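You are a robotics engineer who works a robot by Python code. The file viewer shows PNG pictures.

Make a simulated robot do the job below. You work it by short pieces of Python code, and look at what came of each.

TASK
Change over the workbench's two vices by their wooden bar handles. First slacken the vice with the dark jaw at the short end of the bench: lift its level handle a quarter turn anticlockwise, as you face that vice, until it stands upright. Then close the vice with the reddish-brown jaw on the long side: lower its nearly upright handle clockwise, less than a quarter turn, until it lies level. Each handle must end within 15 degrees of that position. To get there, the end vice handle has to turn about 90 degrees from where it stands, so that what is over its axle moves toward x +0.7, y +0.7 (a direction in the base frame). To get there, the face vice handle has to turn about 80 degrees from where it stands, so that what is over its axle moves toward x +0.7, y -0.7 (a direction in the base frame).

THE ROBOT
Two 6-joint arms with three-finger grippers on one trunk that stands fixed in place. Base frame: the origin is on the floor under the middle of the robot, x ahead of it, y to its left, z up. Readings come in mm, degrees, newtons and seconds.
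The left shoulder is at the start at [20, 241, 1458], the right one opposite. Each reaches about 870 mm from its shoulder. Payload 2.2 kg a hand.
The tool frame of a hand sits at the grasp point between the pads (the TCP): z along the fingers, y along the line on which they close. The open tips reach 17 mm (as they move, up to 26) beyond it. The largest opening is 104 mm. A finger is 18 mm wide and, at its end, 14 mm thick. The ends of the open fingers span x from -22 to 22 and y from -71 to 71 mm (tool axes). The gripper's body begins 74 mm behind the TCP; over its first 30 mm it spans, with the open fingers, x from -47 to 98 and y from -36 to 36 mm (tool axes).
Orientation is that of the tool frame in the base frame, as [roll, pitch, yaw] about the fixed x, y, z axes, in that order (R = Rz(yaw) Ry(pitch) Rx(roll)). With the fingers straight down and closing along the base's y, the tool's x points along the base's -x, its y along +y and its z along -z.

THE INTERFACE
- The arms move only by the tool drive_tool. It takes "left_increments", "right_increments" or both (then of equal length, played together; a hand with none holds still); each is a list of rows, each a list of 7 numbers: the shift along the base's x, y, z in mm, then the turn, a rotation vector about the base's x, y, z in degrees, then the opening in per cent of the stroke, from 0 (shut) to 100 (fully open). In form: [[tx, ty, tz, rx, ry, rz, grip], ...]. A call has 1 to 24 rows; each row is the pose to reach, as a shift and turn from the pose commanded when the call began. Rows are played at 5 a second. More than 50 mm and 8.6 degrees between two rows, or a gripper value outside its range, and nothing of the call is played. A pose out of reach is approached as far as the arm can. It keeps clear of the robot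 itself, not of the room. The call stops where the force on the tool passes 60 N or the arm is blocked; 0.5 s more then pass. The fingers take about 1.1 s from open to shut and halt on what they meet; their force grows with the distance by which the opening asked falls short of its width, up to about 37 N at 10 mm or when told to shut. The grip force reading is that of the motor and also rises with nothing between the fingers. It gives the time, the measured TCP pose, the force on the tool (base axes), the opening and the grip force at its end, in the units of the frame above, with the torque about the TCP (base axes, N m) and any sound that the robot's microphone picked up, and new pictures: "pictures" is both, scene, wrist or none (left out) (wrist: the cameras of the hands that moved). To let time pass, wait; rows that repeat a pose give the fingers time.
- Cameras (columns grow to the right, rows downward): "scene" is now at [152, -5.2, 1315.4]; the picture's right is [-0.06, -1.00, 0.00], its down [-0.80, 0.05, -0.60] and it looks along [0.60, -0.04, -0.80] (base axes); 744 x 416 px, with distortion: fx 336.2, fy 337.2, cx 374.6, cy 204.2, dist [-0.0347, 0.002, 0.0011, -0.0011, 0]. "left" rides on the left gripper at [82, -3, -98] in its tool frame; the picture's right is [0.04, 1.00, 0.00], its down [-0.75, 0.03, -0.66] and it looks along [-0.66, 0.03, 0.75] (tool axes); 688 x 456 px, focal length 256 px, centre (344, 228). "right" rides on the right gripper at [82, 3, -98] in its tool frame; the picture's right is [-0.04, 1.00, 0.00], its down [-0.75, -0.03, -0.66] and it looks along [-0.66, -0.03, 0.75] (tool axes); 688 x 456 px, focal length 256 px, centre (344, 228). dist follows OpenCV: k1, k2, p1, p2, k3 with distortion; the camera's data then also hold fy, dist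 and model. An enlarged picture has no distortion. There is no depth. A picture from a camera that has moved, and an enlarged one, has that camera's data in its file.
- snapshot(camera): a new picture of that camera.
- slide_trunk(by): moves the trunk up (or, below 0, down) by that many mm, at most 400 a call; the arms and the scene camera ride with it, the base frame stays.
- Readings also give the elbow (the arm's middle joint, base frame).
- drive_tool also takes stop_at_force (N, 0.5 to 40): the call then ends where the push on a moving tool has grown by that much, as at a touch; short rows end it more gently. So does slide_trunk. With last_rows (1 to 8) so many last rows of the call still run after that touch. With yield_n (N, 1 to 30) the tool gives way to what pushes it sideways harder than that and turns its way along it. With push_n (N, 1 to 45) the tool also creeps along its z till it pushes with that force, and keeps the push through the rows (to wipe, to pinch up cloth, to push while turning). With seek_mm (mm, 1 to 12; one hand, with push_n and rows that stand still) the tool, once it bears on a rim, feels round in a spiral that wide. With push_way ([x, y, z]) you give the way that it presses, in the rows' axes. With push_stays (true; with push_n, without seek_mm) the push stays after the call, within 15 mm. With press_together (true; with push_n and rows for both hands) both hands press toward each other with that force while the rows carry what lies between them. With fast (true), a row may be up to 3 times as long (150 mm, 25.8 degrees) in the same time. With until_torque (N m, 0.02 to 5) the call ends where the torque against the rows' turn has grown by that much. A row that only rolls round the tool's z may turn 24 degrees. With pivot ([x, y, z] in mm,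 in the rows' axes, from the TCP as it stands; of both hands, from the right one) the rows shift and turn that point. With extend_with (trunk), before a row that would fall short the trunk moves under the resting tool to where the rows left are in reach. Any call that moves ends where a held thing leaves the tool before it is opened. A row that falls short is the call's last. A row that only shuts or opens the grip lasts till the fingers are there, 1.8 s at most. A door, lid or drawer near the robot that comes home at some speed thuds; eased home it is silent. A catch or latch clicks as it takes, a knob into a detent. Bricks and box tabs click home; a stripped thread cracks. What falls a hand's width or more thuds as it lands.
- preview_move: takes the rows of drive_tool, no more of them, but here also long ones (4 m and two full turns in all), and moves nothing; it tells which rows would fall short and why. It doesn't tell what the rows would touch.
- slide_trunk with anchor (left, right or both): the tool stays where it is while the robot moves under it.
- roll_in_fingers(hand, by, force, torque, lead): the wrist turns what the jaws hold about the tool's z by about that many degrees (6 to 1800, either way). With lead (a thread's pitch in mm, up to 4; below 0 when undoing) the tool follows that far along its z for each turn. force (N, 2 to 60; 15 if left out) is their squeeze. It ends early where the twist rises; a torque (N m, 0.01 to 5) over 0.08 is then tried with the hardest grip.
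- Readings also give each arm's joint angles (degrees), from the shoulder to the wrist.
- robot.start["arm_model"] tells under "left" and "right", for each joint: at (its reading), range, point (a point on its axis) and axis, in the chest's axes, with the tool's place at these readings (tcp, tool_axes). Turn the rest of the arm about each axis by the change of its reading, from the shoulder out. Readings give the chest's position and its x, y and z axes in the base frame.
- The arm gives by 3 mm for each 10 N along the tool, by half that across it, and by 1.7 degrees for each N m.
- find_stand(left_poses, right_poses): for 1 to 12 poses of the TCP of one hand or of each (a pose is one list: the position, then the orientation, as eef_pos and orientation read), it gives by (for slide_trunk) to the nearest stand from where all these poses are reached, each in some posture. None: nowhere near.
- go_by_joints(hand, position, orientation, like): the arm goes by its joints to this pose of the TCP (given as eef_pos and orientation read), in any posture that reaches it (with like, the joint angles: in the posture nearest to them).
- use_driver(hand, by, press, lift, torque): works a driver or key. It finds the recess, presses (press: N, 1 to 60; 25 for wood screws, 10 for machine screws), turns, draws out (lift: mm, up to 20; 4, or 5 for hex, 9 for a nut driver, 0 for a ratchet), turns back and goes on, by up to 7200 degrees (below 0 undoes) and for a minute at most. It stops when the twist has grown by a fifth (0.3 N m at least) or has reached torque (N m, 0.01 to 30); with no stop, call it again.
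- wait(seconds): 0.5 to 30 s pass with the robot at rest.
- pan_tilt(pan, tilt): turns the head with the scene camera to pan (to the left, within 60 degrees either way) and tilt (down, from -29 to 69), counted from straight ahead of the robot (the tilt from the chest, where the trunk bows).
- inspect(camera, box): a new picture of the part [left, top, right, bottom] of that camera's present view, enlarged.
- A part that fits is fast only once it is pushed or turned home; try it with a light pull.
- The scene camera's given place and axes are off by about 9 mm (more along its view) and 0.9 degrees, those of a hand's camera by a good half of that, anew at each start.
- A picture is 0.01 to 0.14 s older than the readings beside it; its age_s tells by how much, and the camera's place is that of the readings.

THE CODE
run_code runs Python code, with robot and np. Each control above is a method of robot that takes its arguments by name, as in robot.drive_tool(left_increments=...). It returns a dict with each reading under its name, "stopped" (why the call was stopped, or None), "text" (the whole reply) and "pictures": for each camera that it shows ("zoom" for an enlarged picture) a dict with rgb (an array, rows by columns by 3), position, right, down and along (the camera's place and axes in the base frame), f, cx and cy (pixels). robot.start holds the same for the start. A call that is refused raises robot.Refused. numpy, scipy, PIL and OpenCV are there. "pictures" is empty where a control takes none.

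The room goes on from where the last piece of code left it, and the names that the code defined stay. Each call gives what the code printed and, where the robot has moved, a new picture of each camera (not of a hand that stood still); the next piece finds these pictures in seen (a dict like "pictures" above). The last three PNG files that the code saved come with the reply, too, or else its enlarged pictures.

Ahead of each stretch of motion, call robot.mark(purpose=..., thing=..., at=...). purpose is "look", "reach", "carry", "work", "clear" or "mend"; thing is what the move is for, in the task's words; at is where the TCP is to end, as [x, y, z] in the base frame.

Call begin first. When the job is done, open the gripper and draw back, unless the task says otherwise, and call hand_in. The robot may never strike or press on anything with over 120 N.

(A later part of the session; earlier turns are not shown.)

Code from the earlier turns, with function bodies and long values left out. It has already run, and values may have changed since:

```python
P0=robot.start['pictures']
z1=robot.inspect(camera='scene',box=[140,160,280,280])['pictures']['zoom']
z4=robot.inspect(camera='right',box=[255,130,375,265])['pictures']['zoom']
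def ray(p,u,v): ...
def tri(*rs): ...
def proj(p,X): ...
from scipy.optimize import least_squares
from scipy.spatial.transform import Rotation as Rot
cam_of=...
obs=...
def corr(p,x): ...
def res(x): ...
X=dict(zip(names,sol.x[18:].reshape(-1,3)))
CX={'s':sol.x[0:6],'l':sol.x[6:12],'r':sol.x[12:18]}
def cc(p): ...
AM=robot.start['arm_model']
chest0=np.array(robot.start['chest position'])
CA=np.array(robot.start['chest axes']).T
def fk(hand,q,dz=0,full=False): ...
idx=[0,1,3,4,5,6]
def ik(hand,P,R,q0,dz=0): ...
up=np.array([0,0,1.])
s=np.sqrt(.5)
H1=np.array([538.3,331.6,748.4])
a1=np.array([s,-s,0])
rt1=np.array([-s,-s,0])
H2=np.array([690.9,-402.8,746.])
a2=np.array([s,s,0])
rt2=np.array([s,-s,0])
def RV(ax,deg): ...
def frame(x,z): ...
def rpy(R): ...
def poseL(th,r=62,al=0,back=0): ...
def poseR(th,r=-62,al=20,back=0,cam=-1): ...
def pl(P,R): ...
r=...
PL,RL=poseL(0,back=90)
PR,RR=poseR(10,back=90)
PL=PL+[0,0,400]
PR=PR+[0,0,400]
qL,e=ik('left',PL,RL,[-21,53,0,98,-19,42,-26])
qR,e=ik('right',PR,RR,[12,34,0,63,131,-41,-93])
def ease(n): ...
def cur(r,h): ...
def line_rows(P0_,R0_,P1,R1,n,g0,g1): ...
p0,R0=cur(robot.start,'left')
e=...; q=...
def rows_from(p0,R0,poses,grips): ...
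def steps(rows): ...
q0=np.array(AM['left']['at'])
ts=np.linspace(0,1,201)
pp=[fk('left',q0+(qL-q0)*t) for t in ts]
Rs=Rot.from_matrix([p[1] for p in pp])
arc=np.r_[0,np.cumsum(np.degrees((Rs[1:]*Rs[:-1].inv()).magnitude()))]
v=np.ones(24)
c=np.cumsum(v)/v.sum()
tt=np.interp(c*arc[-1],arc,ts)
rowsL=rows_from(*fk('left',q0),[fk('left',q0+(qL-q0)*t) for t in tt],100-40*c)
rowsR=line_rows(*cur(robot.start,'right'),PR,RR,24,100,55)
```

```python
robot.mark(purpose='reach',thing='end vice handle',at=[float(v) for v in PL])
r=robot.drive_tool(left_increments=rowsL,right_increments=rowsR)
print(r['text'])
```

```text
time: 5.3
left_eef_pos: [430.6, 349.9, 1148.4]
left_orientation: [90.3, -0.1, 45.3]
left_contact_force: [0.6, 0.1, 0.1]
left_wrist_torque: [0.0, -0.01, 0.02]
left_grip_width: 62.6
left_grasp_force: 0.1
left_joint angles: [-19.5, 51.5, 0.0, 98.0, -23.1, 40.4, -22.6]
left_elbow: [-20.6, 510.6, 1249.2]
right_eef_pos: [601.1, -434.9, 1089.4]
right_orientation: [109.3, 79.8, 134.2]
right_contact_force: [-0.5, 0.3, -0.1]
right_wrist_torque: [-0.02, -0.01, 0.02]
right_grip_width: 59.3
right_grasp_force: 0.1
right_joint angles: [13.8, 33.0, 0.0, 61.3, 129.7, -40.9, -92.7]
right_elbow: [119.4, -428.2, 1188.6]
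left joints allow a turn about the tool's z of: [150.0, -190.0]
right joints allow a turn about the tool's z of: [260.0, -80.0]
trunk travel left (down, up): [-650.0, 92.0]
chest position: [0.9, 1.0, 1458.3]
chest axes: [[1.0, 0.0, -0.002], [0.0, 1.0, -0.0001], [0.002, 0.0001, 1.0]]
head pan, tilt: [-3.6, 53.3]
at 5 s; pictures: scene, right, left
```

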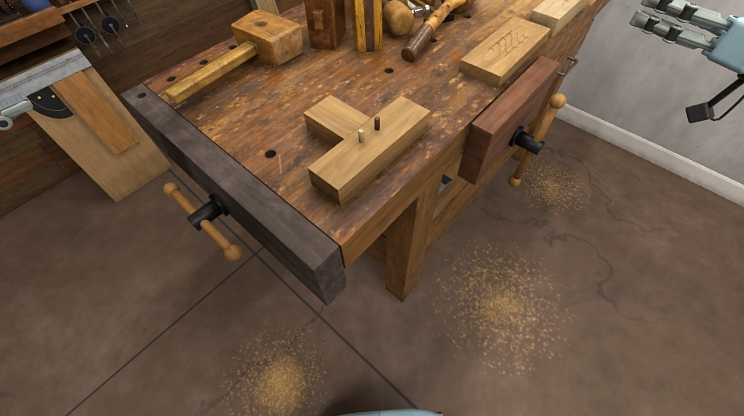

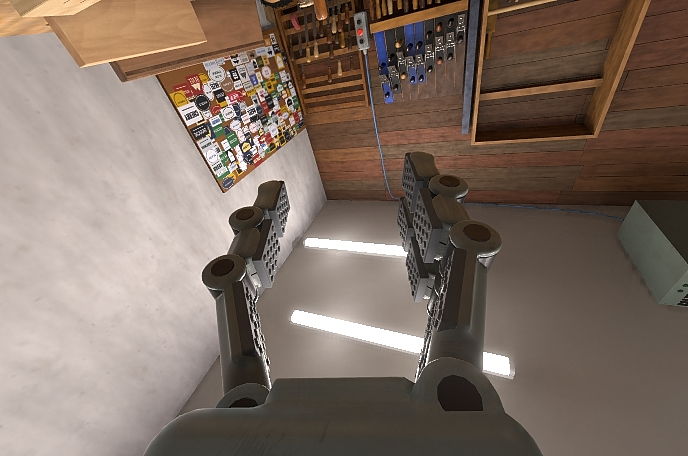

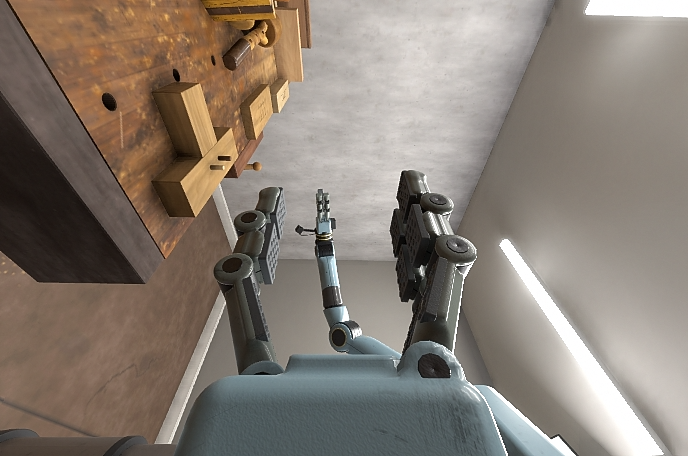

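```python
S_before=seen['scene'];L_hi=seen['left']
z2b=robot.inspect(camera='scene',box=[470,80,600,200])['pictures']['zoom']
robot.mark(purpose='reach',thing='end vice handle',at=[float(v) for v in PL-[0,0,400]])
r=robot.slide_trunk(by=-400)
print(r['text'])
```

```text
time: 10.8
left_eef_pos: [430.3, 351.9, 747.2]
left_orientation: [90.2, -0.1, 45.0]
left_contact_force: [0.1, 1.0, -0.2]
left_wrist_torque: [0.0, -0.02, 0.01]
left_grip_width: 62.6
left_grasp_force: 0.0
left_joint angles: [-21.8, 60.0, 0.0, 103.3, -3.5, 39.3, -39.4]
left_elbow: [-2.8, 537.9, 892.8]
right_eef_pos: [602.1, -435.7, 689.0]
right_orientation: [109.3, 79.8, 134.2]
right_contact_force: [0.3, -0.3, -0.1]
right_wrist_torque: [-0.05, 0.0, 0.01]
right_grip_width: 59.3
right_grasp_force: 0.1
right_joint angles: [13.5, 37.0, 0.0, 71.6, 136.1, -36.8, -93.5]
right_elbow: [110.4, -447.0, 782.1]
trunk travel left (down, up): [-250.0, 492.0]
chest position: [41.5, -0.7, 1058.6]
chest axes: [[0.987, 0.0, -0.1609], [0.0, 1.0, 0.0], [0.1609, 0.0, 0.987]]
head pan, tilt: [-3.6, 53.3]
at 11 s; pictures: scene, right, left, 021_zoom.png
```

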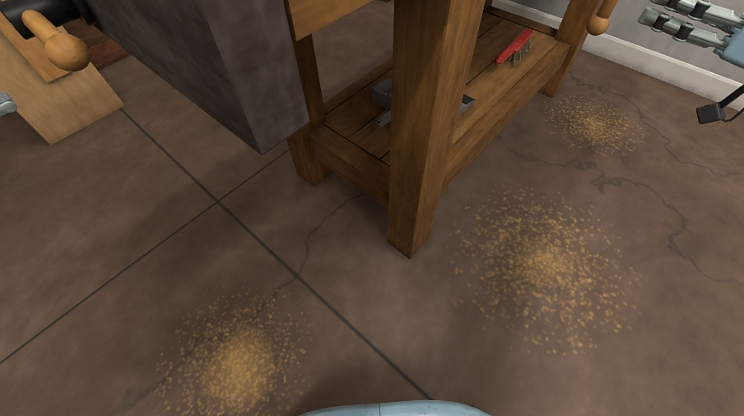

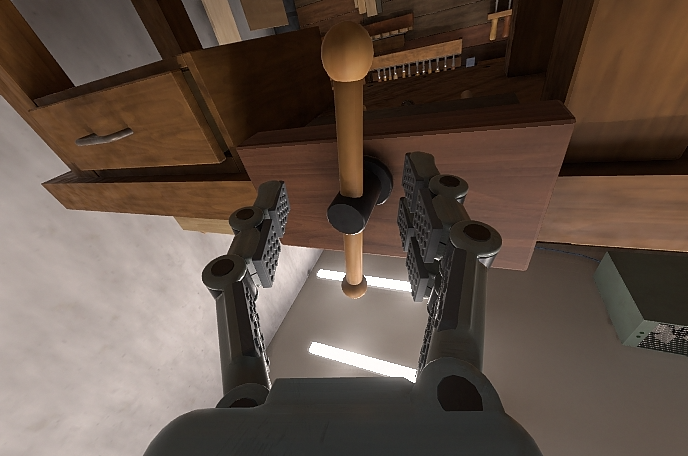

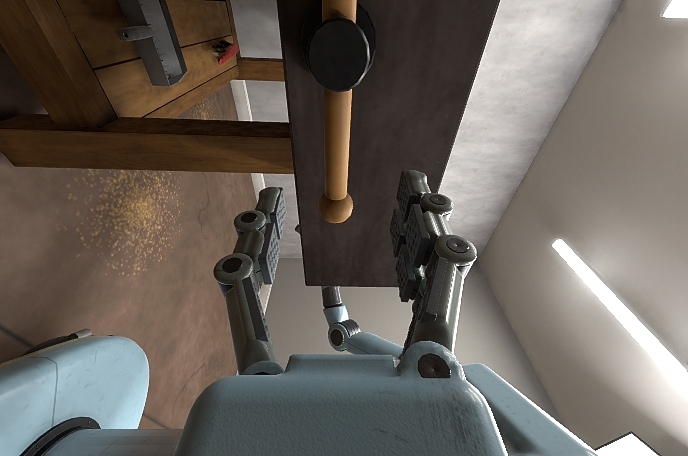

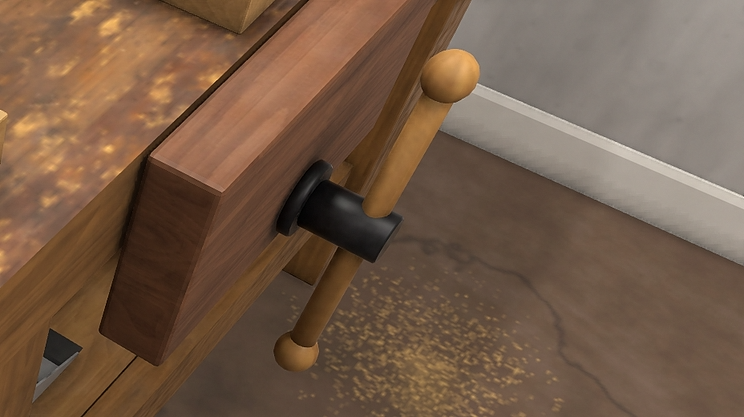

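```python
r_st=r;L_lo=seen['left'];R_lo=seen['right'];S_lo=seen['scene']
l3=robot.inspect(camera='left',box=[240,0,440,300])['pictures']['zoom']
r3=robot.inspect(camera='right',box=[200,10,620,310])['pictures']['zoom']
s3=robot.inspect(camera='scene',box=[0,0,330,180])['pictures']['zoom']
for k in'AB':print(k,proj(l3,X[k]),proj(s3,X[k]))
for k in('C','D','J1','J3'):print(k,proj(r3,X[k]))
```

```text
A [345.26 306.67] [170.87 153.57]
B [ 388.52 -587.86] [ 7.37 -1.92]
C [239.39  85.66]
D [254.7 420.9]
J1 [511.09 399.27]
J3 [576.63 178.97]
at 11 s; pictures: 024_zoom.png, 025_zoom.png, 026_zoom.png
```

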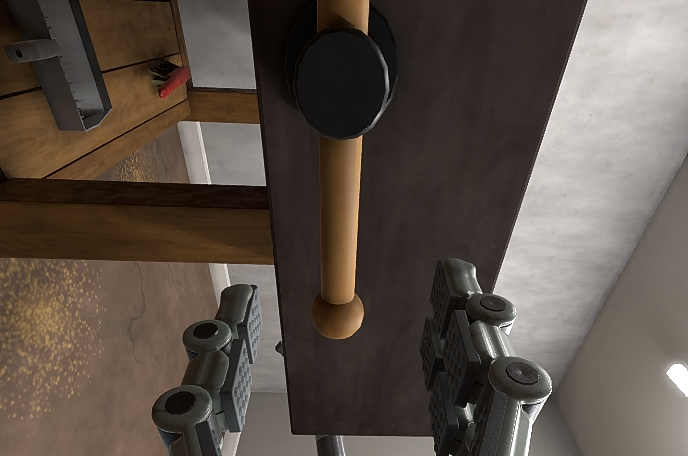

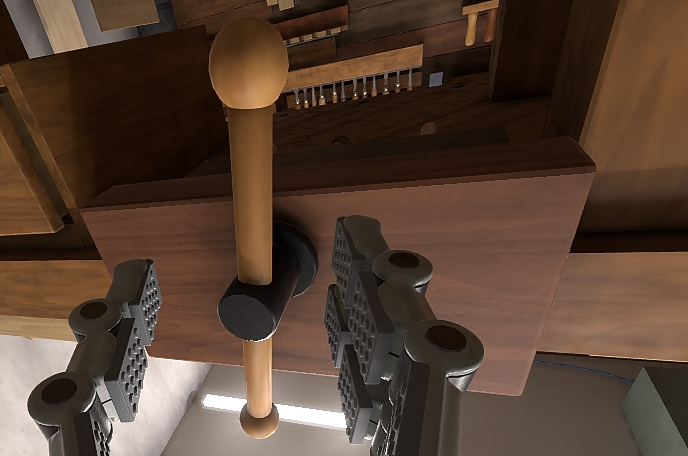

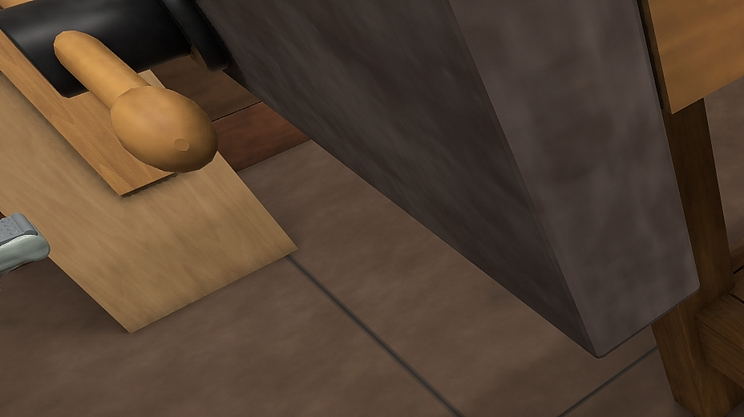

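```python
S0=P0['scene']
cam_of.update({id(l3):'l',id(r3):'r',id(s3):'s',id(z2b):'s',id(L_hi):'l',id(S0):'s',id(S_lo):'s'})
obs['A']+=[(l3,338,314),(s3,164,129)]
obs['C']+=[(r3,248.5,65),(S_lo,597.5,25)]
obs['D']=[(z2b,450,75.5),(z4,256.5,373.5),(r3,259,420),(L_hi,257,166)]
obs['J1']+=[(r3,523,396)];obs['J3']+=[(r3,597,170)]
obs['K1']=[(s3,597,358),(l3,290,435),(S0,327,306),(L_hi,35,282)]
obs['hole1']+=[(L_hi,110,101.5)];obs['b']+=[(L_hi,194,217)];obs['ab']+=[(L_hi,152,182)];obs['f']+=[(L_hi,201,83)]
X['K1']=tri(*[ray(*o) for o in obs['K1']])[0]
def corr(p,x):
    B=np.column_stack([p['right'],p['down'],p['along']]);Bn=B@Rot.from_rotvec(np.radians(x[3:6])).as_matrix()
    q=dict(p);q['position']=p['position']+B@x[:3];q['right'],q['down'],q['along']=Bn.T
    return q
names=list(obs);X0=np.array([X[n] for n in names])
def res(x,lab=False):
    cx={'s':x[0:6],'l':x[6:12],'r':x[12:18]};X=dict(zip(names,x[19:].reshape(-1,3)));k=x[18]
    r=[]
    for n in names:
        for p,u,v in obs[n]:
            e=(proj(corr(p,cx[cam_of[id(p)]]),X[n])-[u,v]);r+=list(e/1.5)
            if lab and np.abs(e).max()>2:print(n,cam_of[id(p)],u,v,e)
    r+=list((proj(corr(l3,cx['l']),(X['A']+X['B'])/2-k*a1)-[342,87])/3)
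    r+=list((proj(corr(r3,cx['r']),(X['C']+X['D'])/2-k*a2)-[247,318])/2)
    if lab:print('hub',r[-4:])
    r+=list(x[0:3]/6)+list(x[3:6]/.55)+list(x[6:9]/3)+list(x[9:12]/.33)+list(x[12:15]/3)+list(x[15:18]/.33)
    for grp in(['a','b','c','d'],['bb','ab','hole1','hb','gb'],['g','h','i','j'],['J1','J2','J4']):
        zz=np.array([X[k][2] for k in grp]);r+=list((zz-zz.mean())/.7)
    r+=list((X['J1']-X['J3'])[:2]/1.)
    return np.array(r)
sol=least_squares(res,np.r_[np.zeros(18),20,X0.ravel()],loss='soft_l1');res(sol.x,True)
print(sol.cost,sol.x[:18].reshape(3,6),sol.x[18])
X=dict(zip(names,sol.x[19:].reshape(-1,3)));CX={'s':sol.x[0:6],'l':sol.x[6:12],'r':sol.x[12:18]}
for n in('A','B','C','D','J1','J3','K1','hole1'):print(n,X[n])
for a,b in(('A','B'),('C','D'),('J2','J4')):
    d=X[b]-X[a];print(a,b,np.linalg.norm(d),d/np.linalg.norm(d),(X[a]+X[b])/2,np.degrees(np.arctan2(d[1],d[0])),np.degrees(np.arcsin(d[2]/np.linalg.norm(d))))
print('bar to jaw',(X['K1']-X['A'])@a1,(X['J3']-X['C'])@a2)
```

```text
hub [np.float64(-0.1473519330216201), np.float64(0.3072133904047594), np.float64(-0.1557509977927225), np.float64(-0.15960015067020095)]
17.199253396262584 [[-5.95  4.75  8.11 -1.51 -0.62  0.59]
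 [ 0.87 -1.42 -7.17  0.35  0.21  0.56]
 [-0.33  0.41  5.99 -0.19  0.04 -0.01]] 15.340137247372635
A [457.49 255.39 744.69]
B [619.73 417.55 744.99]
C [ 674.65 -385.61  630.39]
D [ 703.57 -413.66  857.91]
J1 [ 615.17 -249.69  857.33]
J3 [ 615.3  -249.32  702.15]
K1 [361.56  83.84 698.3 ]
hole1 [594.79 170.48 859.32]
A B 229.38362002733322 [0.71 0.71 0.  ] [538.61 336.47 744.84] 44.98532238216948 0.07301202481907476
C D 231.0638859537814 [ 0.13 -0.12  0.98] [ 689.11 -399.64  744.15] -44.14119209000573 79.95854838626437
J2 J4 316.6519944430943 [ 0.71 -0.71 -0.  ] [ 761.04 -328.5   857.1 ] -44.881509302372706 -0.0018914486203327645
bar to jaw 53.467637651333554 54.39699130365261
at 11 s; pictures: none, as the robot has not moved
```

```python
H1=(X['A']+X['B'])/2;H2=(X['C']+X['D'])/2
RG=64
Pg,Rg=poseL(0,r=RG)
p0,R0=cur(r,'left')
rows=line_rows(p0,R0,Pg,Rg,7,58,48)
print(rows[-1]);pv=robot.preview_move(left_increments=rows)['text'];print(pv)
turn_pre=rows_from(p0,R0,[poseL(t,r=RG) for t in range(0,91,10)]+[poseL(90,r=RG,back=100)],[50]*11)
pv2=robot.preview_move(left_increments=turn_pre)['text'];print(pv2)
if 'every row' in pv and 'every row' in pv2:
    robot.mark(purpose='reach',thing='end vice handle',at=[float(v) for v in Pg])
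    r=robot.drive_tool(left_increments=rows);print(r['text'])
```

```text
[63.05435601896016, -60.68742296870681, -2.3605799234027245, -0.21213192665739578, -0.07071071401815851, -0.0001745329251981291, 48.0]
every row is in reach
every row is in reach
time: 12.6
left_eef_pos: [495.0, 290.3, 746.3]
left_orientation: [89.9, 0.0, 45.0]
left_contact_force: [-0.1, -0.3, -0.4]
left_wrist_torque: [0.02, 0.0, 0.0]
left_grip_width: 51.0
left_grasp_force: 0.1
left_joint angles: [-4.2, 40.1, 0.0, 101.8, -45.1, 37.7, -7.4]
left_elbow: [30.7, 463.1, 794.7]
right_eef_pos: [601.2, -435.2, 688.2]
right_orientation: [109.6, 79.8, 134.6]
right_contact_force: [0.0, 0.0, 0.6]
right_wrist_torque: [0.04, 0.02, 0.0]
right_grip_width: 59.3
right_grasp_force: 0.0
right_joint angles: [13.5, 36.9, 0.0, 71.5, 136.1, -36.8, -93.5]
right_elbow: [110.1, -444.5, 784.8]
left joints allow a turn about the tool's z of: [160.0, -180.0]
trunk travel left (down, up): [-250.0, 492.0]
chest position: [41.6, -0.7, 1058.5]
chest axes: [[0.9869, 0.0, -0.1611], [0.0, 1.0, 0.0], [0.1611, 0.0, 0.9869]]
head pan, tilt: [-3.6, 53.3]
at 13 s; pictures: scene, left
```

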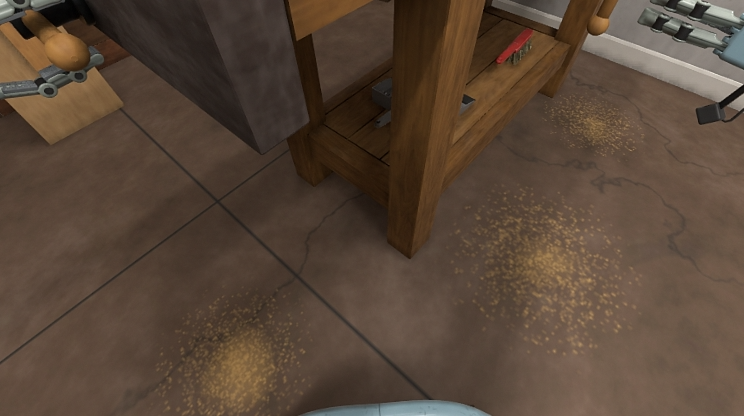

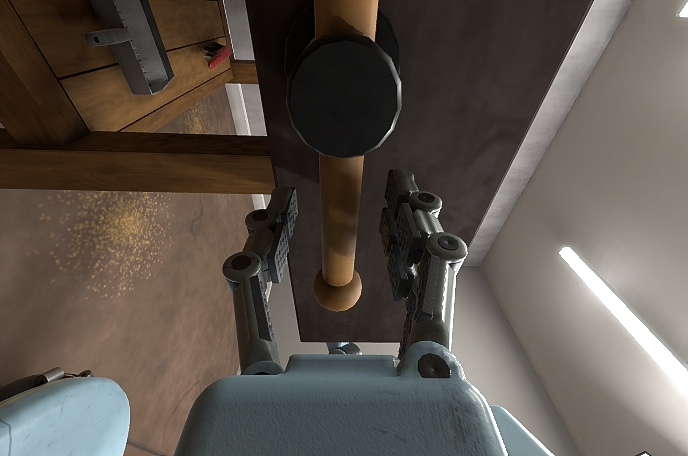

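```python
q=corr(seen['left'],CX['l']);print(proj(q,X['A']),proj(q,H1-15.3*a1),proj(q,Pg),proj(q,r['left_eef_pos']))
robot.mark(purpose='reach',thing='end vice handle',at=[float(v) for v in Pg])
r=robot.drive_tool(left_increments=[[0,0,-1,0,0,0,0]]);print(r['text'])
```

```text
[338.52 289.73] [345.6  109.46] [340.59 231.05] [343.39 228.07]
time: 13.8
left_eef_pos: [496.8, 286.1, 745.3]
left_orientation: [89.6, 0.3, 44.8]
left_contact_force: [9.9, -7.1, 0.1]
left_wrist_torque: [-0.08, -0.02, 0.01]
left_grip_width: 9.5
left_grasp_force: 32.2
left_joint angles: [-3.7, 39.4, 0.0, 101.6, -45.9, 38.0, -6.8]
left_elbow: [32.2, 457.6, 789.9]
right_eef_pos: [601.7, -436.5, 688.9]
right_orientation: [109.4, 79.7, 134.5]
right_contact_force: [-1.4, -0.5, 0.4]
right_wrist_torque: [-0.02, 0.0, -0.03]
right_grip_width: 59.3
right_grasp_force: 0.0
right_joint angles: [13.4, 37.0, 0.0, 71.5, 136.2, -36.9, -93.6]
right_elbow: [111.5, -448.6, 784.5]
left joints allow a turn about the tool's z of: [160.0, -180.0]
trunk travel left (down, up): [-250.0, 492.0]
chest position: [43.7, -0.9, 1057.9]
chest axes: [[0.9868, -0.001, -0.1618], [0.0011, 1.0, 0.0006], [0.1618, -0.0007, 0.9868]]
head pan, tilt: [-3.6, 53.3]
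at 14 s; pictures: scene, left
```

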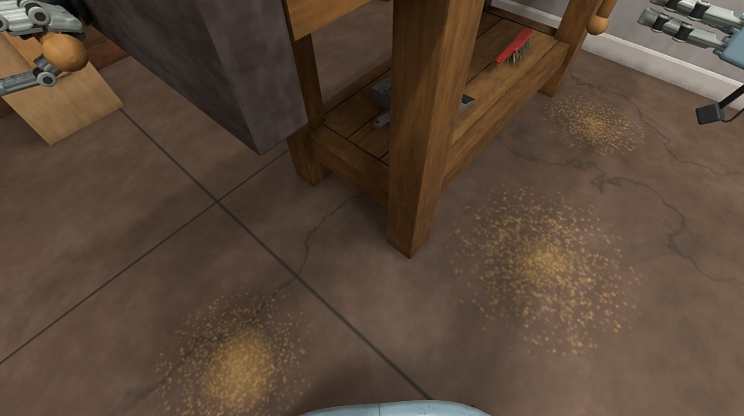

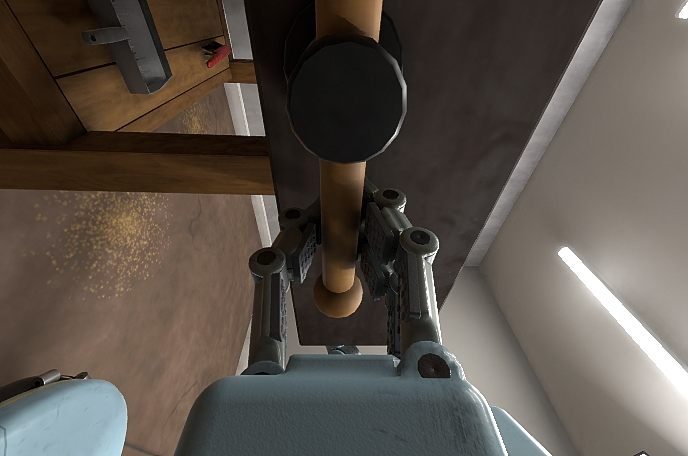

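```python
pc=np.array([495.0,290.3,745.3])
def arc_rows(pc,H,ax,deg,n,g,extra=np.zeros(3)):
    out=[]
    for i,t in enumerate(ease(n)):
        P=H+RV(ax,deg*t)@(pc+extra*min(1,(i+1)/3)-H)
        out.append([*map(float,P-pc),*map(float,ax*deg*t),g])
    return out
rows=arc_rows(pc,H1,a1,-90,22,0,3*a1)
print(steps(rows),pc+rows[-1][:3])
robot.mark(purpose='work',thing='end vice handle',at=[float(v) for v in pc+rows[-1][:3]])
r=robot.drive_tool(left_increments=rows,stop_at_force=38);print(r['text'])
```

```text
(np.float64(5.652321638977627), np.float64(5.103092783505178)) [542.34 333.39 808.32]
time: 18.8
left_eef_pos: [543.3, 331.6, 811.0]
left_orientation: [91.4, 88.8, 46.5]
left_contact_force: [6.7, 1.5, 10.7]
left_wrist_torque: [0.49, -0.24, -0.01]
left_grip_width: 5.9
left_grasp_force: 33.3
left_joint angles: [5.0, 47.8, 0.0, 98.7, -44.3, 38.6, 91.3]
left_elbow: [72.8, 494.5, 823.0]
right_eef_pos: [600.6, -435.4, 689.7]
right_orientation: [109.3, 79.8, 134.5]
right_contact_force: [-0.4, 0.8, -0.2]
right_wrist_torque: [0.02, -0.01, -0.02]
right_grip_width: 59.3
right_grasp_force: 0.0
right_joint angles: [13.4, 37.0, 0.0, 71.6, 136.2, -36.8, -93.6]
right_elbow: [111.5, -448.6, 784.5]
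left joints allow a turn about the tool's z of: [260.0, -80.0]
trunk travel left (down, up): [-250.0, 492.0]
chest position: [41.8, -1.0, 1058.3]
chest axes: [[0.987, 0.0001, -0.161], [0.0, 1.0, 0.0005], [0.161, -0.0005, 0.987]]
head pan, tilt: [-3.6, 53.3]
at 19 s; pictures: scene, left
```

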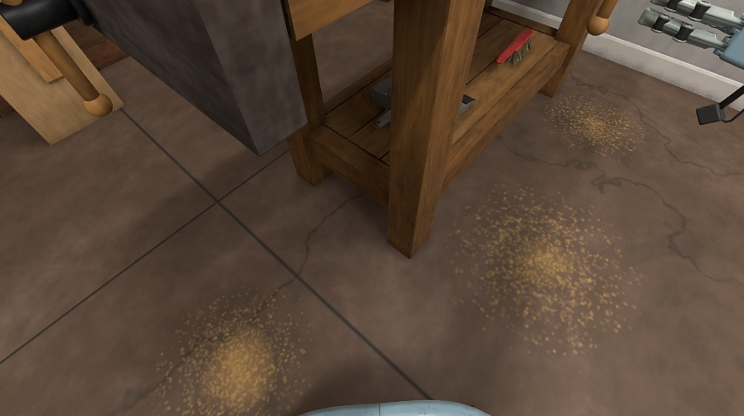

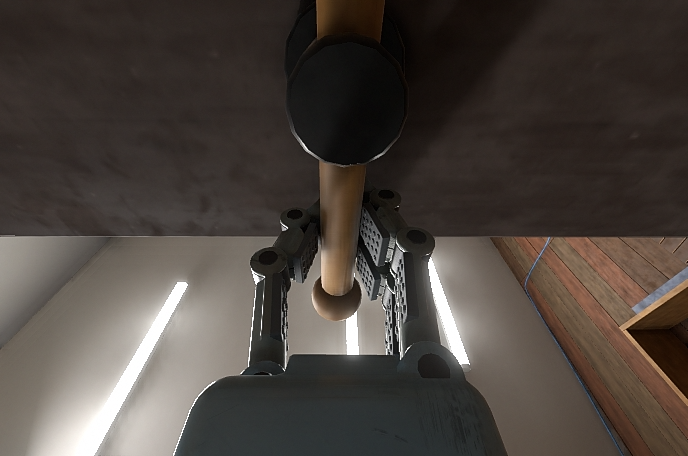

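```python
def onplane(p,c,u,v,H,a):
    o,d=ray(corr(p,CX[c]),u,v);return o+d*((H-o)@a)/(d@a)
T=onplane(seen['left'],'l',336,296,H1,a1);Bt=onplane(seen['scene'],'s',97,104,H1,a1)
angT=np.degrees(np.arctan2((T-H1)@up,(T-H1)@rt1));print(T,Bt,angT,np.degrees(np.arctan2((H1-Bt)@up,(H1-Bt)@rt1)))
if abs(angT-90)<6:
    b=-a1
    rows=[[*map(float,2*b),0,0,0,50],[*map(float,3*b),0,0,0,55],[*map(float,3*b),0,0,0,55],[*map(float,3*b),0,0,0,55]]
    robot.mark(purpose='clear',thing='end vice handle',at=[float(v) for v in np.array(r['left_eef_pos'])+110*b])
    rows=[[0,0,0,0,0,0,55]]+[[*map(float,110*b*t),0,0,0,float(55+45*t)] for t in ease(7)]
    pv=robot.preview_move(left_increments=rows)['text'];print(pv)
    r=robot.drive_tool(left_increments=rows[:1]);print(r['left_grip_width'],r['left_contact_force'],r['stopped'])
    if r['left_grip_width']>45 and 'every row' in pv:
        r=robot.drive_tool(left_increments=rows[1:]);print(r['text'])
```

```text
[535.64 333.5  860.68] [576.22 374.07 604.06] 87.92289441117308 69.30390654848944
every row is in reach
57.3 [0.4, -0.1, -0.1] None
time: 22.5
left_eef_pos: [464.7, 410.6, 807.4]
left_orientation: [-81.9, 89.6, -126.6]
left_contact_force: [-1.5, 0.1, 0.5]
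left_wrist_torque: [0.01, -0.02, 0.02]
left_grip_width: 103.7
left_grasp_force: 0.2
left_joint angles: [-25.4, 79.2, 0.0, 99.0, 21.9, 45.8, 41.6]
left_elbow: [50.0, 578.6, 985.6]
right_eef_pos: [600.8, -435.0, 689.8]
right_orientation: [109.4, 79.9, 134.3]
right_contact_force: [1.0, 1.7, 0.4]
right_wrist_torque: [0.0, -0.02, -0.01]
right_grip_width: 59.3
right_grasp_force: 0.1
right_joint angles: [13.4, 36.9, 0.0, 71.5, 136.2, -36.8, -93.6]
right_elbow: [110.8, -445.7, 785.1]
left joints allow a turn about the tool's z of: [210.0, -130.0]
trunk travel left (down, up): [-250.0, 492.0]
chest position: [42.3, -0.4, 1058.2]
chest axes: [[0.987, -0.0001, -0.161], [0.0001, 1.0, -0.0001], [0.161, 0.0001, 0.987]]
head pan, tilt: [-3.6, 53.3]
at 23 s; pictures: scene, left
```

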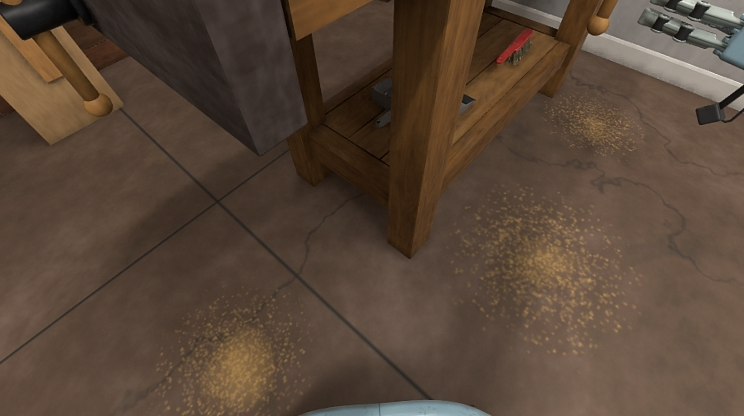

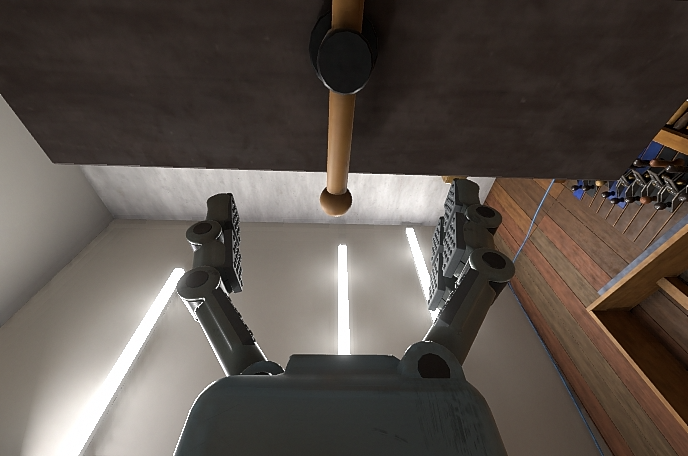

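```python
T=onplane(seen['left'],'l',336,201,H1,a1);print('end handle',T,np.degrees(np.arctan2((T-H1)@up,(T-H1)@rt1)))
for th in(69,88):print(th,'scene px of lower ball',proj(corr(seen['scene'],CX['s']),H1-RV(a1,-th)@rt1*115))
Pg2,Rg2=poseR(10,r=-64)
p0,R0=cur(r,'right')
rows=line_rows(p0,R0,Pg2,Rg2,7,55,46)
print(rows[-1]);pv=robot.preview_move(right_increments=rows)['text'];print(pv)
pre=rows_from(p0,R0,[poseR(t,r=-64) for t in range(10,91,10)]+[poseR(90,r=-64,back=110)],[50]*10)
pv2=robot.preview_move(right_increments=pre)['text'];print(pv2)
if 'every row' in pv and 'every row' in pv2:
    robot.mark(purpose='reach',thing='face vice handle',at=[float(v) for v in Pg2])
    r=robot.drive_tool(right_increments=rows);print(r['text'],Pg2)
```

```text
end handle [536.85 334.71 862.09] 88.78401974200978
69 scene px of lower ball [84.  87.1]
88 scene px of lower ball [ 98.86 102.98]
[80.45164397135545, 43.22306701680645, -8.680438357092044, -0.14472366630073202, 0.004211372625957746, 0.10920604766707338, 46.0]
every row is in reach
every row is in reach
time: 24.5
left_eef_pos: [464.7, 410.6, 807.4]
left_orientation: [-80.5, 89.6, -125.0]
left_contact_force: [0.4, 0.0, 0.0]
left_wrist_torque: [0.0, -0.02, -0.01]
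left_grip_width: 103.7
left_grasp_force: 0.0
left_joint angles: [-25.4, 79.2, 0.0, 99.0, 21.8, 45.8, 41.7]
left_elbow: [50.0, 578.6, 985.6]
right_eef_pos: [681.9, -390.3, 679.5]
right_orientation: [110.5, 80.2, 135.6]
right_contact_force: [-0.8, 0.8, 0.0]
right_wrist_torque: [0.0, 0.04, 0.02]
right_grip_width: 48.1
right_grasp_force: 0.0
right_joint angles: [29.4, 26.2, 0.0, 56.4, 122.0, -40.0, -92.8]
right_elbow: [194.2, -392.6, 776.4]
right joints allow a turn about the tool's z of: [260.0, -80.0]
trunk travel left (down, up): [-250.0, 492.0]
chest position: [42.3, -0.4, 1058.2]
chest axes: [[0.987, 0.0, -0.161], [0.0, 1.0, -0.0001], [0.161, 0.0001, 0.987]]
head pan, tilt: [-3.6, 53.3] [ 681.25 -391.78  681.12]
at 24 s; pictures: scene, right
```

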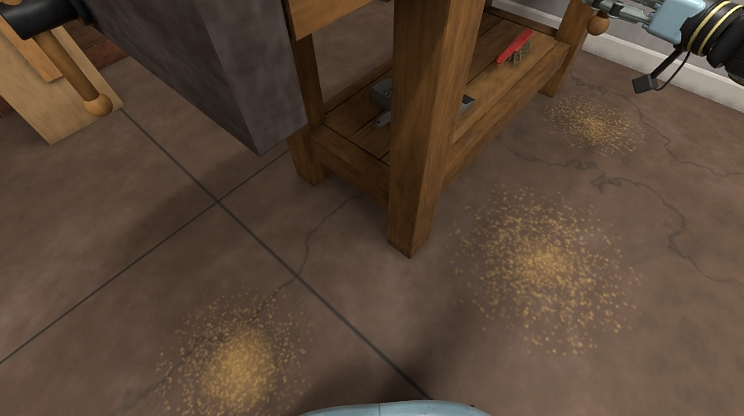

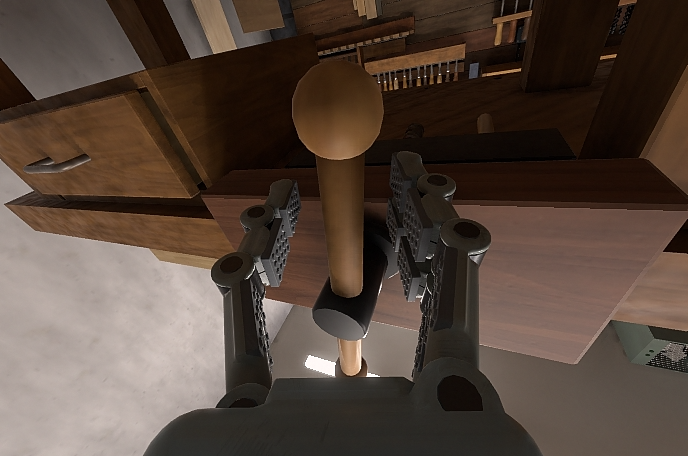

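```python
q=corr(seen['right'],CX['r']);print(proj(q,X['C']),proj(q,X['D']),proj(q,H2-15.3*a2))
pc2=np.array(r['right_eef_pos'])
robot.mark(purpose='reach',thing='face vice handle',at=[float(v) for v in Pg2])
r=robot.drive_tool(right_increments=[[0,0,0,0,0,0,0]]);print(r['text'])
```

```text
[335.91 111.83] [349.94 372.1 ] [337.57 324.44]
time: 25.8
left_eef_pos: [465.8, 411.0, 806.4]
left_orientation: [-86.5, 89.6, -131.2]
left_contact_force: [0.1, -0.2, 0.3]
left_mean force: [-0.14, -0.01, 0.0]
left_wrist_torque: [0.01, -0.02, -0.01]
left_grip_width: 103.7
left_grasp_force: 0.1
left_joint angles: [-25.7, 79.5, 0.0, 99.0, 22.3, 46.0, 41.3]
left_elbow: [49.5, 578.3, 982.8]
right_eef_pos: [685.1, -389.1, 680.7]
right_orientation: [109.9, 80.0, 135.1]
right_contact_force: [10.9, 3.6, 0.0]
right_mean force: [4.03, 1.41, -0.01]
right_wrist_torque: [0.22, 0.09, -0.03]
right_grip_width: 12.4
right_grasp_force: 31.2
right_joint angles: [29.9, 26.0, 0.0, 55.9, 121.7, -40.1, -92.5]
right_elbow: [199.7, -392.3, 777.0]
right joints allow a turn about the tool's z of: [260.0, -80.0]
trunk travel left (down, up): [-250.0, 492.0]
chest position: [43.1, 0.3, 1057.7]
chest axes: [[0.9868, 0.0006, -0.1619], [-0.0006, 1.0, -0.0003], [0.1619, 0.0004, 0.9868]]
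head pan, tilt: [-3.6, 53.3]
at 26 s; pictures: scene, right, left
```

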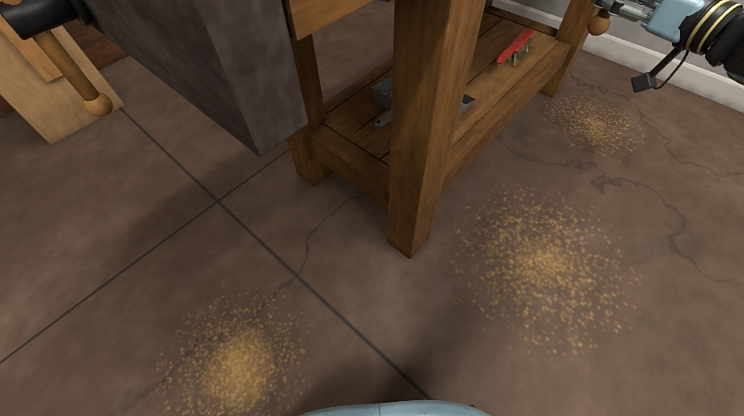

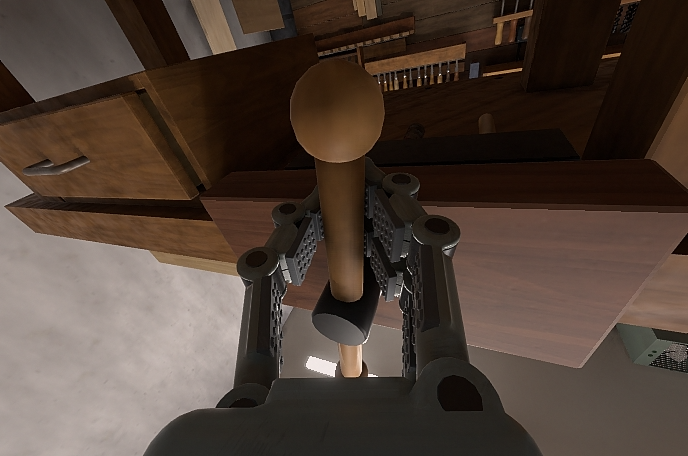

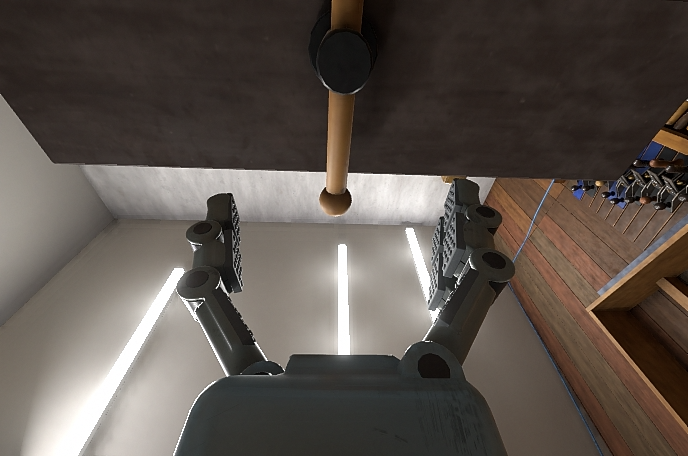

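```python
pc=(pc2+Pg2)/2
rows=arc_rows(pc,H2,a2,80.5,20,0,3*Rg2[:,2])
print(steps(rows),pc+rows[-1][:3])
robot.mark(purpose='work',thing='face vice handle',at=[float(v) for v in pc+rows[-1][:3]])
r=robot.drive_tool(right_increments=rows,stop_at_force=38);print(r['text'])
```

```text
(np.float64(5.693147791449442), np.float64(5.031250000000007)) [ 645.78 -351.25  743.84]
time: 30.7
left_eef_pos: [465.9, 411.3, 806.2]
left_orientation: [-81.7, 89.6, -126.4]
left_contact_force: [-0.4, 0.5, -0.1]
left_wrist_torque: [-0.03, 0.03, -0.02]
left_grip_width: 103.7
left_grasp_force: 0.0
left_joint angles: [-25.7, 79.5, 0.0, 99.0, 22.5, 46.0, 41.2]
left_elbow: [51.9, 576.9, 988.7]
right_eef_pos: [649.9, -346.0, 742.6]
right_orientation: [109.8, -0.2, 135.1]
right_contact_force: [10.1, 11.2, -1.8]
right_wrist_torque: [-0.04, -0.12, -0.05]
right_grip_width: 8.7
right_grasp_force: 32.8
right_joint angles: [30.8, 32.6, 0.0, 74.1, 92.0, -59.7, 22.5]
right_elbow: [193.1, -425.0, 797.3]
right joints allow a turn about the tool's z of: [150.0, -190.0]
trunk travel left (down, up): [-250.0, 492.0]
chest position: [43.2, 0.8, 1057.7]
chest axes: [[0.9868, 0.0001, -0.162], [-0.0002, 1.0, -0.0008], [0.162, 0.0008, 0.9868]]
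head pan, tilt: [-3.6, 53.3]
at 31 s; pictures: scene, right, left
```

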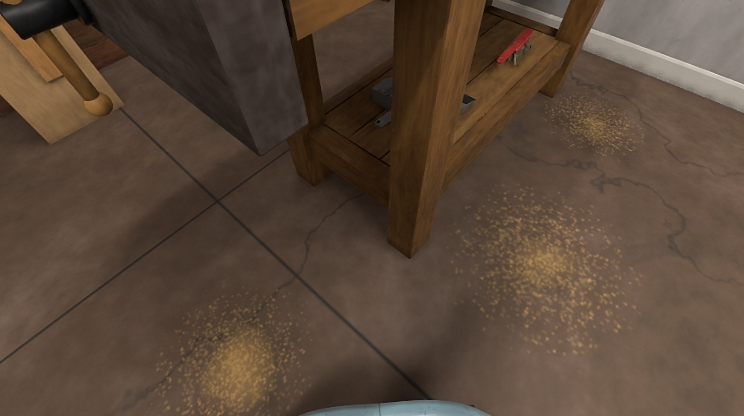

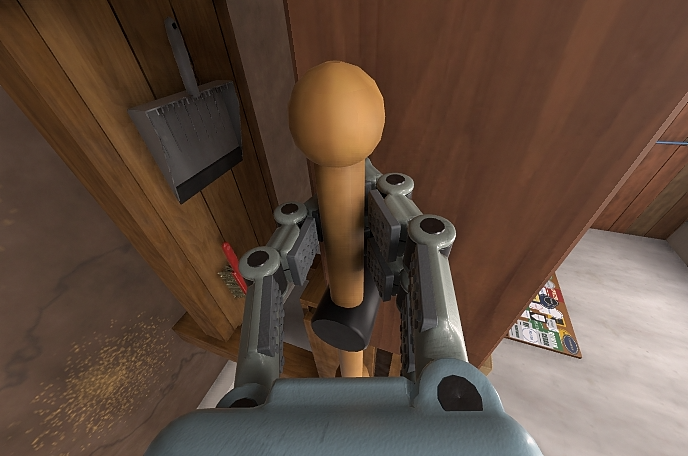

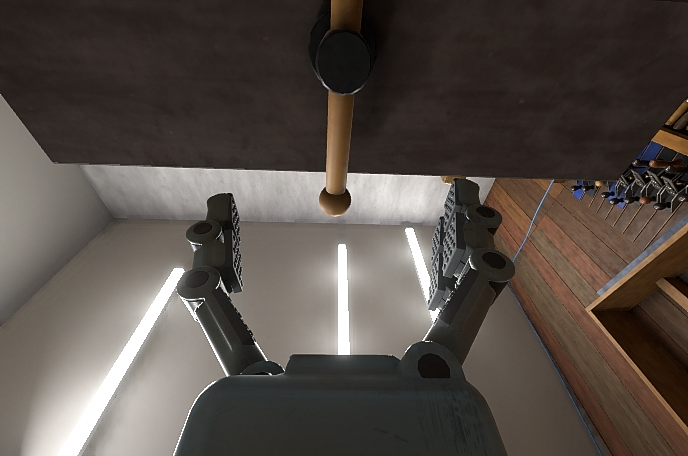

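```python
H2n=H2+6*a2
Cn=onplane(seen['right'],'r',337,116,H2n,a2);ang=np.degrees(np.arctan2((H2n-Cn)@up,(H2n-Cn)@rt2));print(Cn,ang)
if abs(ang)<6:
    p,R=cur(r,'right');b=-R[:,2]
    robot.mark(purpose='clear',thing='face vice handle',at=[float(v) for v in p+120*b])
    e=ease(7)
    rows=[[0,0,0,0,0,0,48]]+[[*map(float,120*b*t),0,0,0,float(48+52*t*t)] for t in e]
    pv=robot.preview_move(right_increments=rows)['text'];print(pv)
    r=robot.drive_tool(right_increments=rows[:1]);print(r['right_grip_width'],r['right_contact_force'],r['stopped'])
    if r['right_grip_width']>40 and 'every row' in pv:
        r=robot.drive_tool(right_increments=rows[1:]);print(r['text'])
```

```text
[ 611.51 -313.55  743.11] 0.5134636025913992
every row is in reach
49.6 [-0.3, -0.2, 0.0] None
time: 34.5
left_eef_pos: [463.8, 410.1, 806.1]
left_orientation: [-77.3, 89.6, -122.0]
left_contact_force: [-0.2, -0.2, -0.7]
left_wrist_torque: [0.0, 0.03, -0.03]
left_grip_width: 103.7
left_grasp_force: 0.1
left_joint angles: [-25.5, 79.2, 0.0, 99.0, 22.0, 45.9, 41.5]
left_elbow: [49.2, 580.5, 984.1]
right_eef_pos: [565.7, -432.4, 783.5]
right_orientation: [110.1, -0.3, 134.7]
right_contact_force: [-0.3, 0.2, 0.2]
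right_wrist_torque: [-0.01, 0.0, 0.04]
right_grip_width: 103.4
right_grasp_force: 0.0
right_joint angles: [14.5, 55.3, 0.0, 84.7, 117.7, -53.1, 19.3]
right_elbow: [106.2, -522.8, 865.1]
right joints allow a turn about the tool's z of: [150.0, -190.0]
trunk travel left (down, up): [-250.0, 492.0]
chest position: [42.4, -0.0, 1058.0]
chest axes: [[0.987, 0.0001, -0.1609], [-0.0001, 1.0, 0.0], [0.1609, 0.0, 0.987]]
head pan, tilt: [-3.6, 53.3]
at 35 s; pictures: scene, right, left
```

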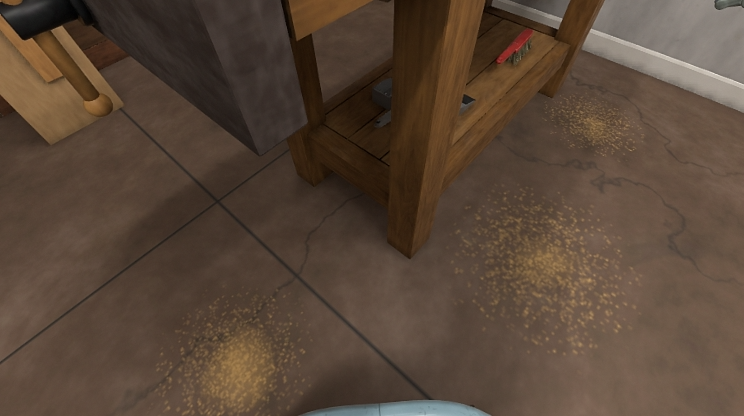

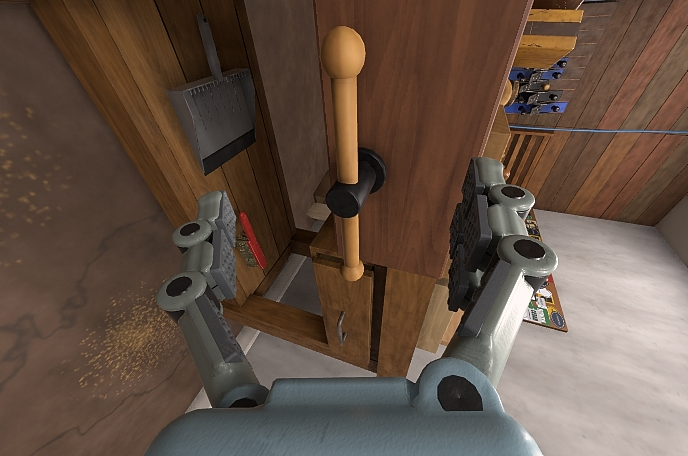

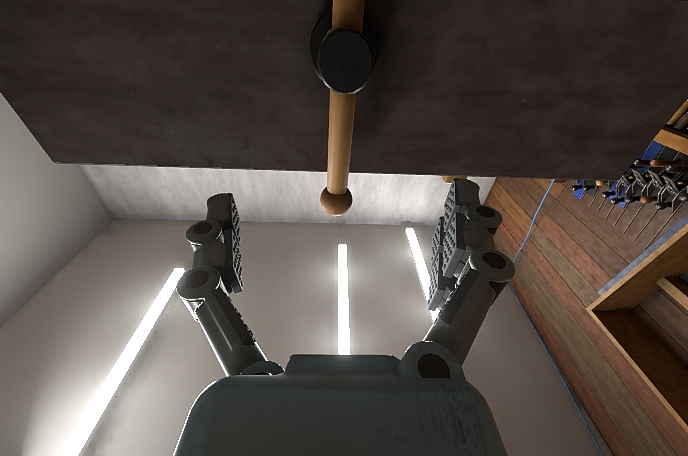

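```python
Cn=onplane(seen['right'],'r',343,54,H2n,a2);Dn=onplane(seen['right'],'r',352.5,270.5,H2n,a2)
print('face',Cn,Dn,np.linalg.norm(Dn-Cn),np.degrees(np.arctan2((Dn-Cn)@up,(Dn-Cn)@rt2)))
T=onplane(seen['left'],'l',336.5,200,H1,a1);print('end',T,np.degrees(np.arctan2((T-H1)@up,(T-H1)@rt1)))
```

```text
face [ 611.8  -313.84  743.38] [ 778.91 -480.95  744.38] 236.32700509007387 0.24264793609078106
end [535.96 333.82 861.8 ] 88.16565718318532
at 35 s; pictures: none, as the robot has not moved
```

Request:
hand_in()

```text
Handed in.
```

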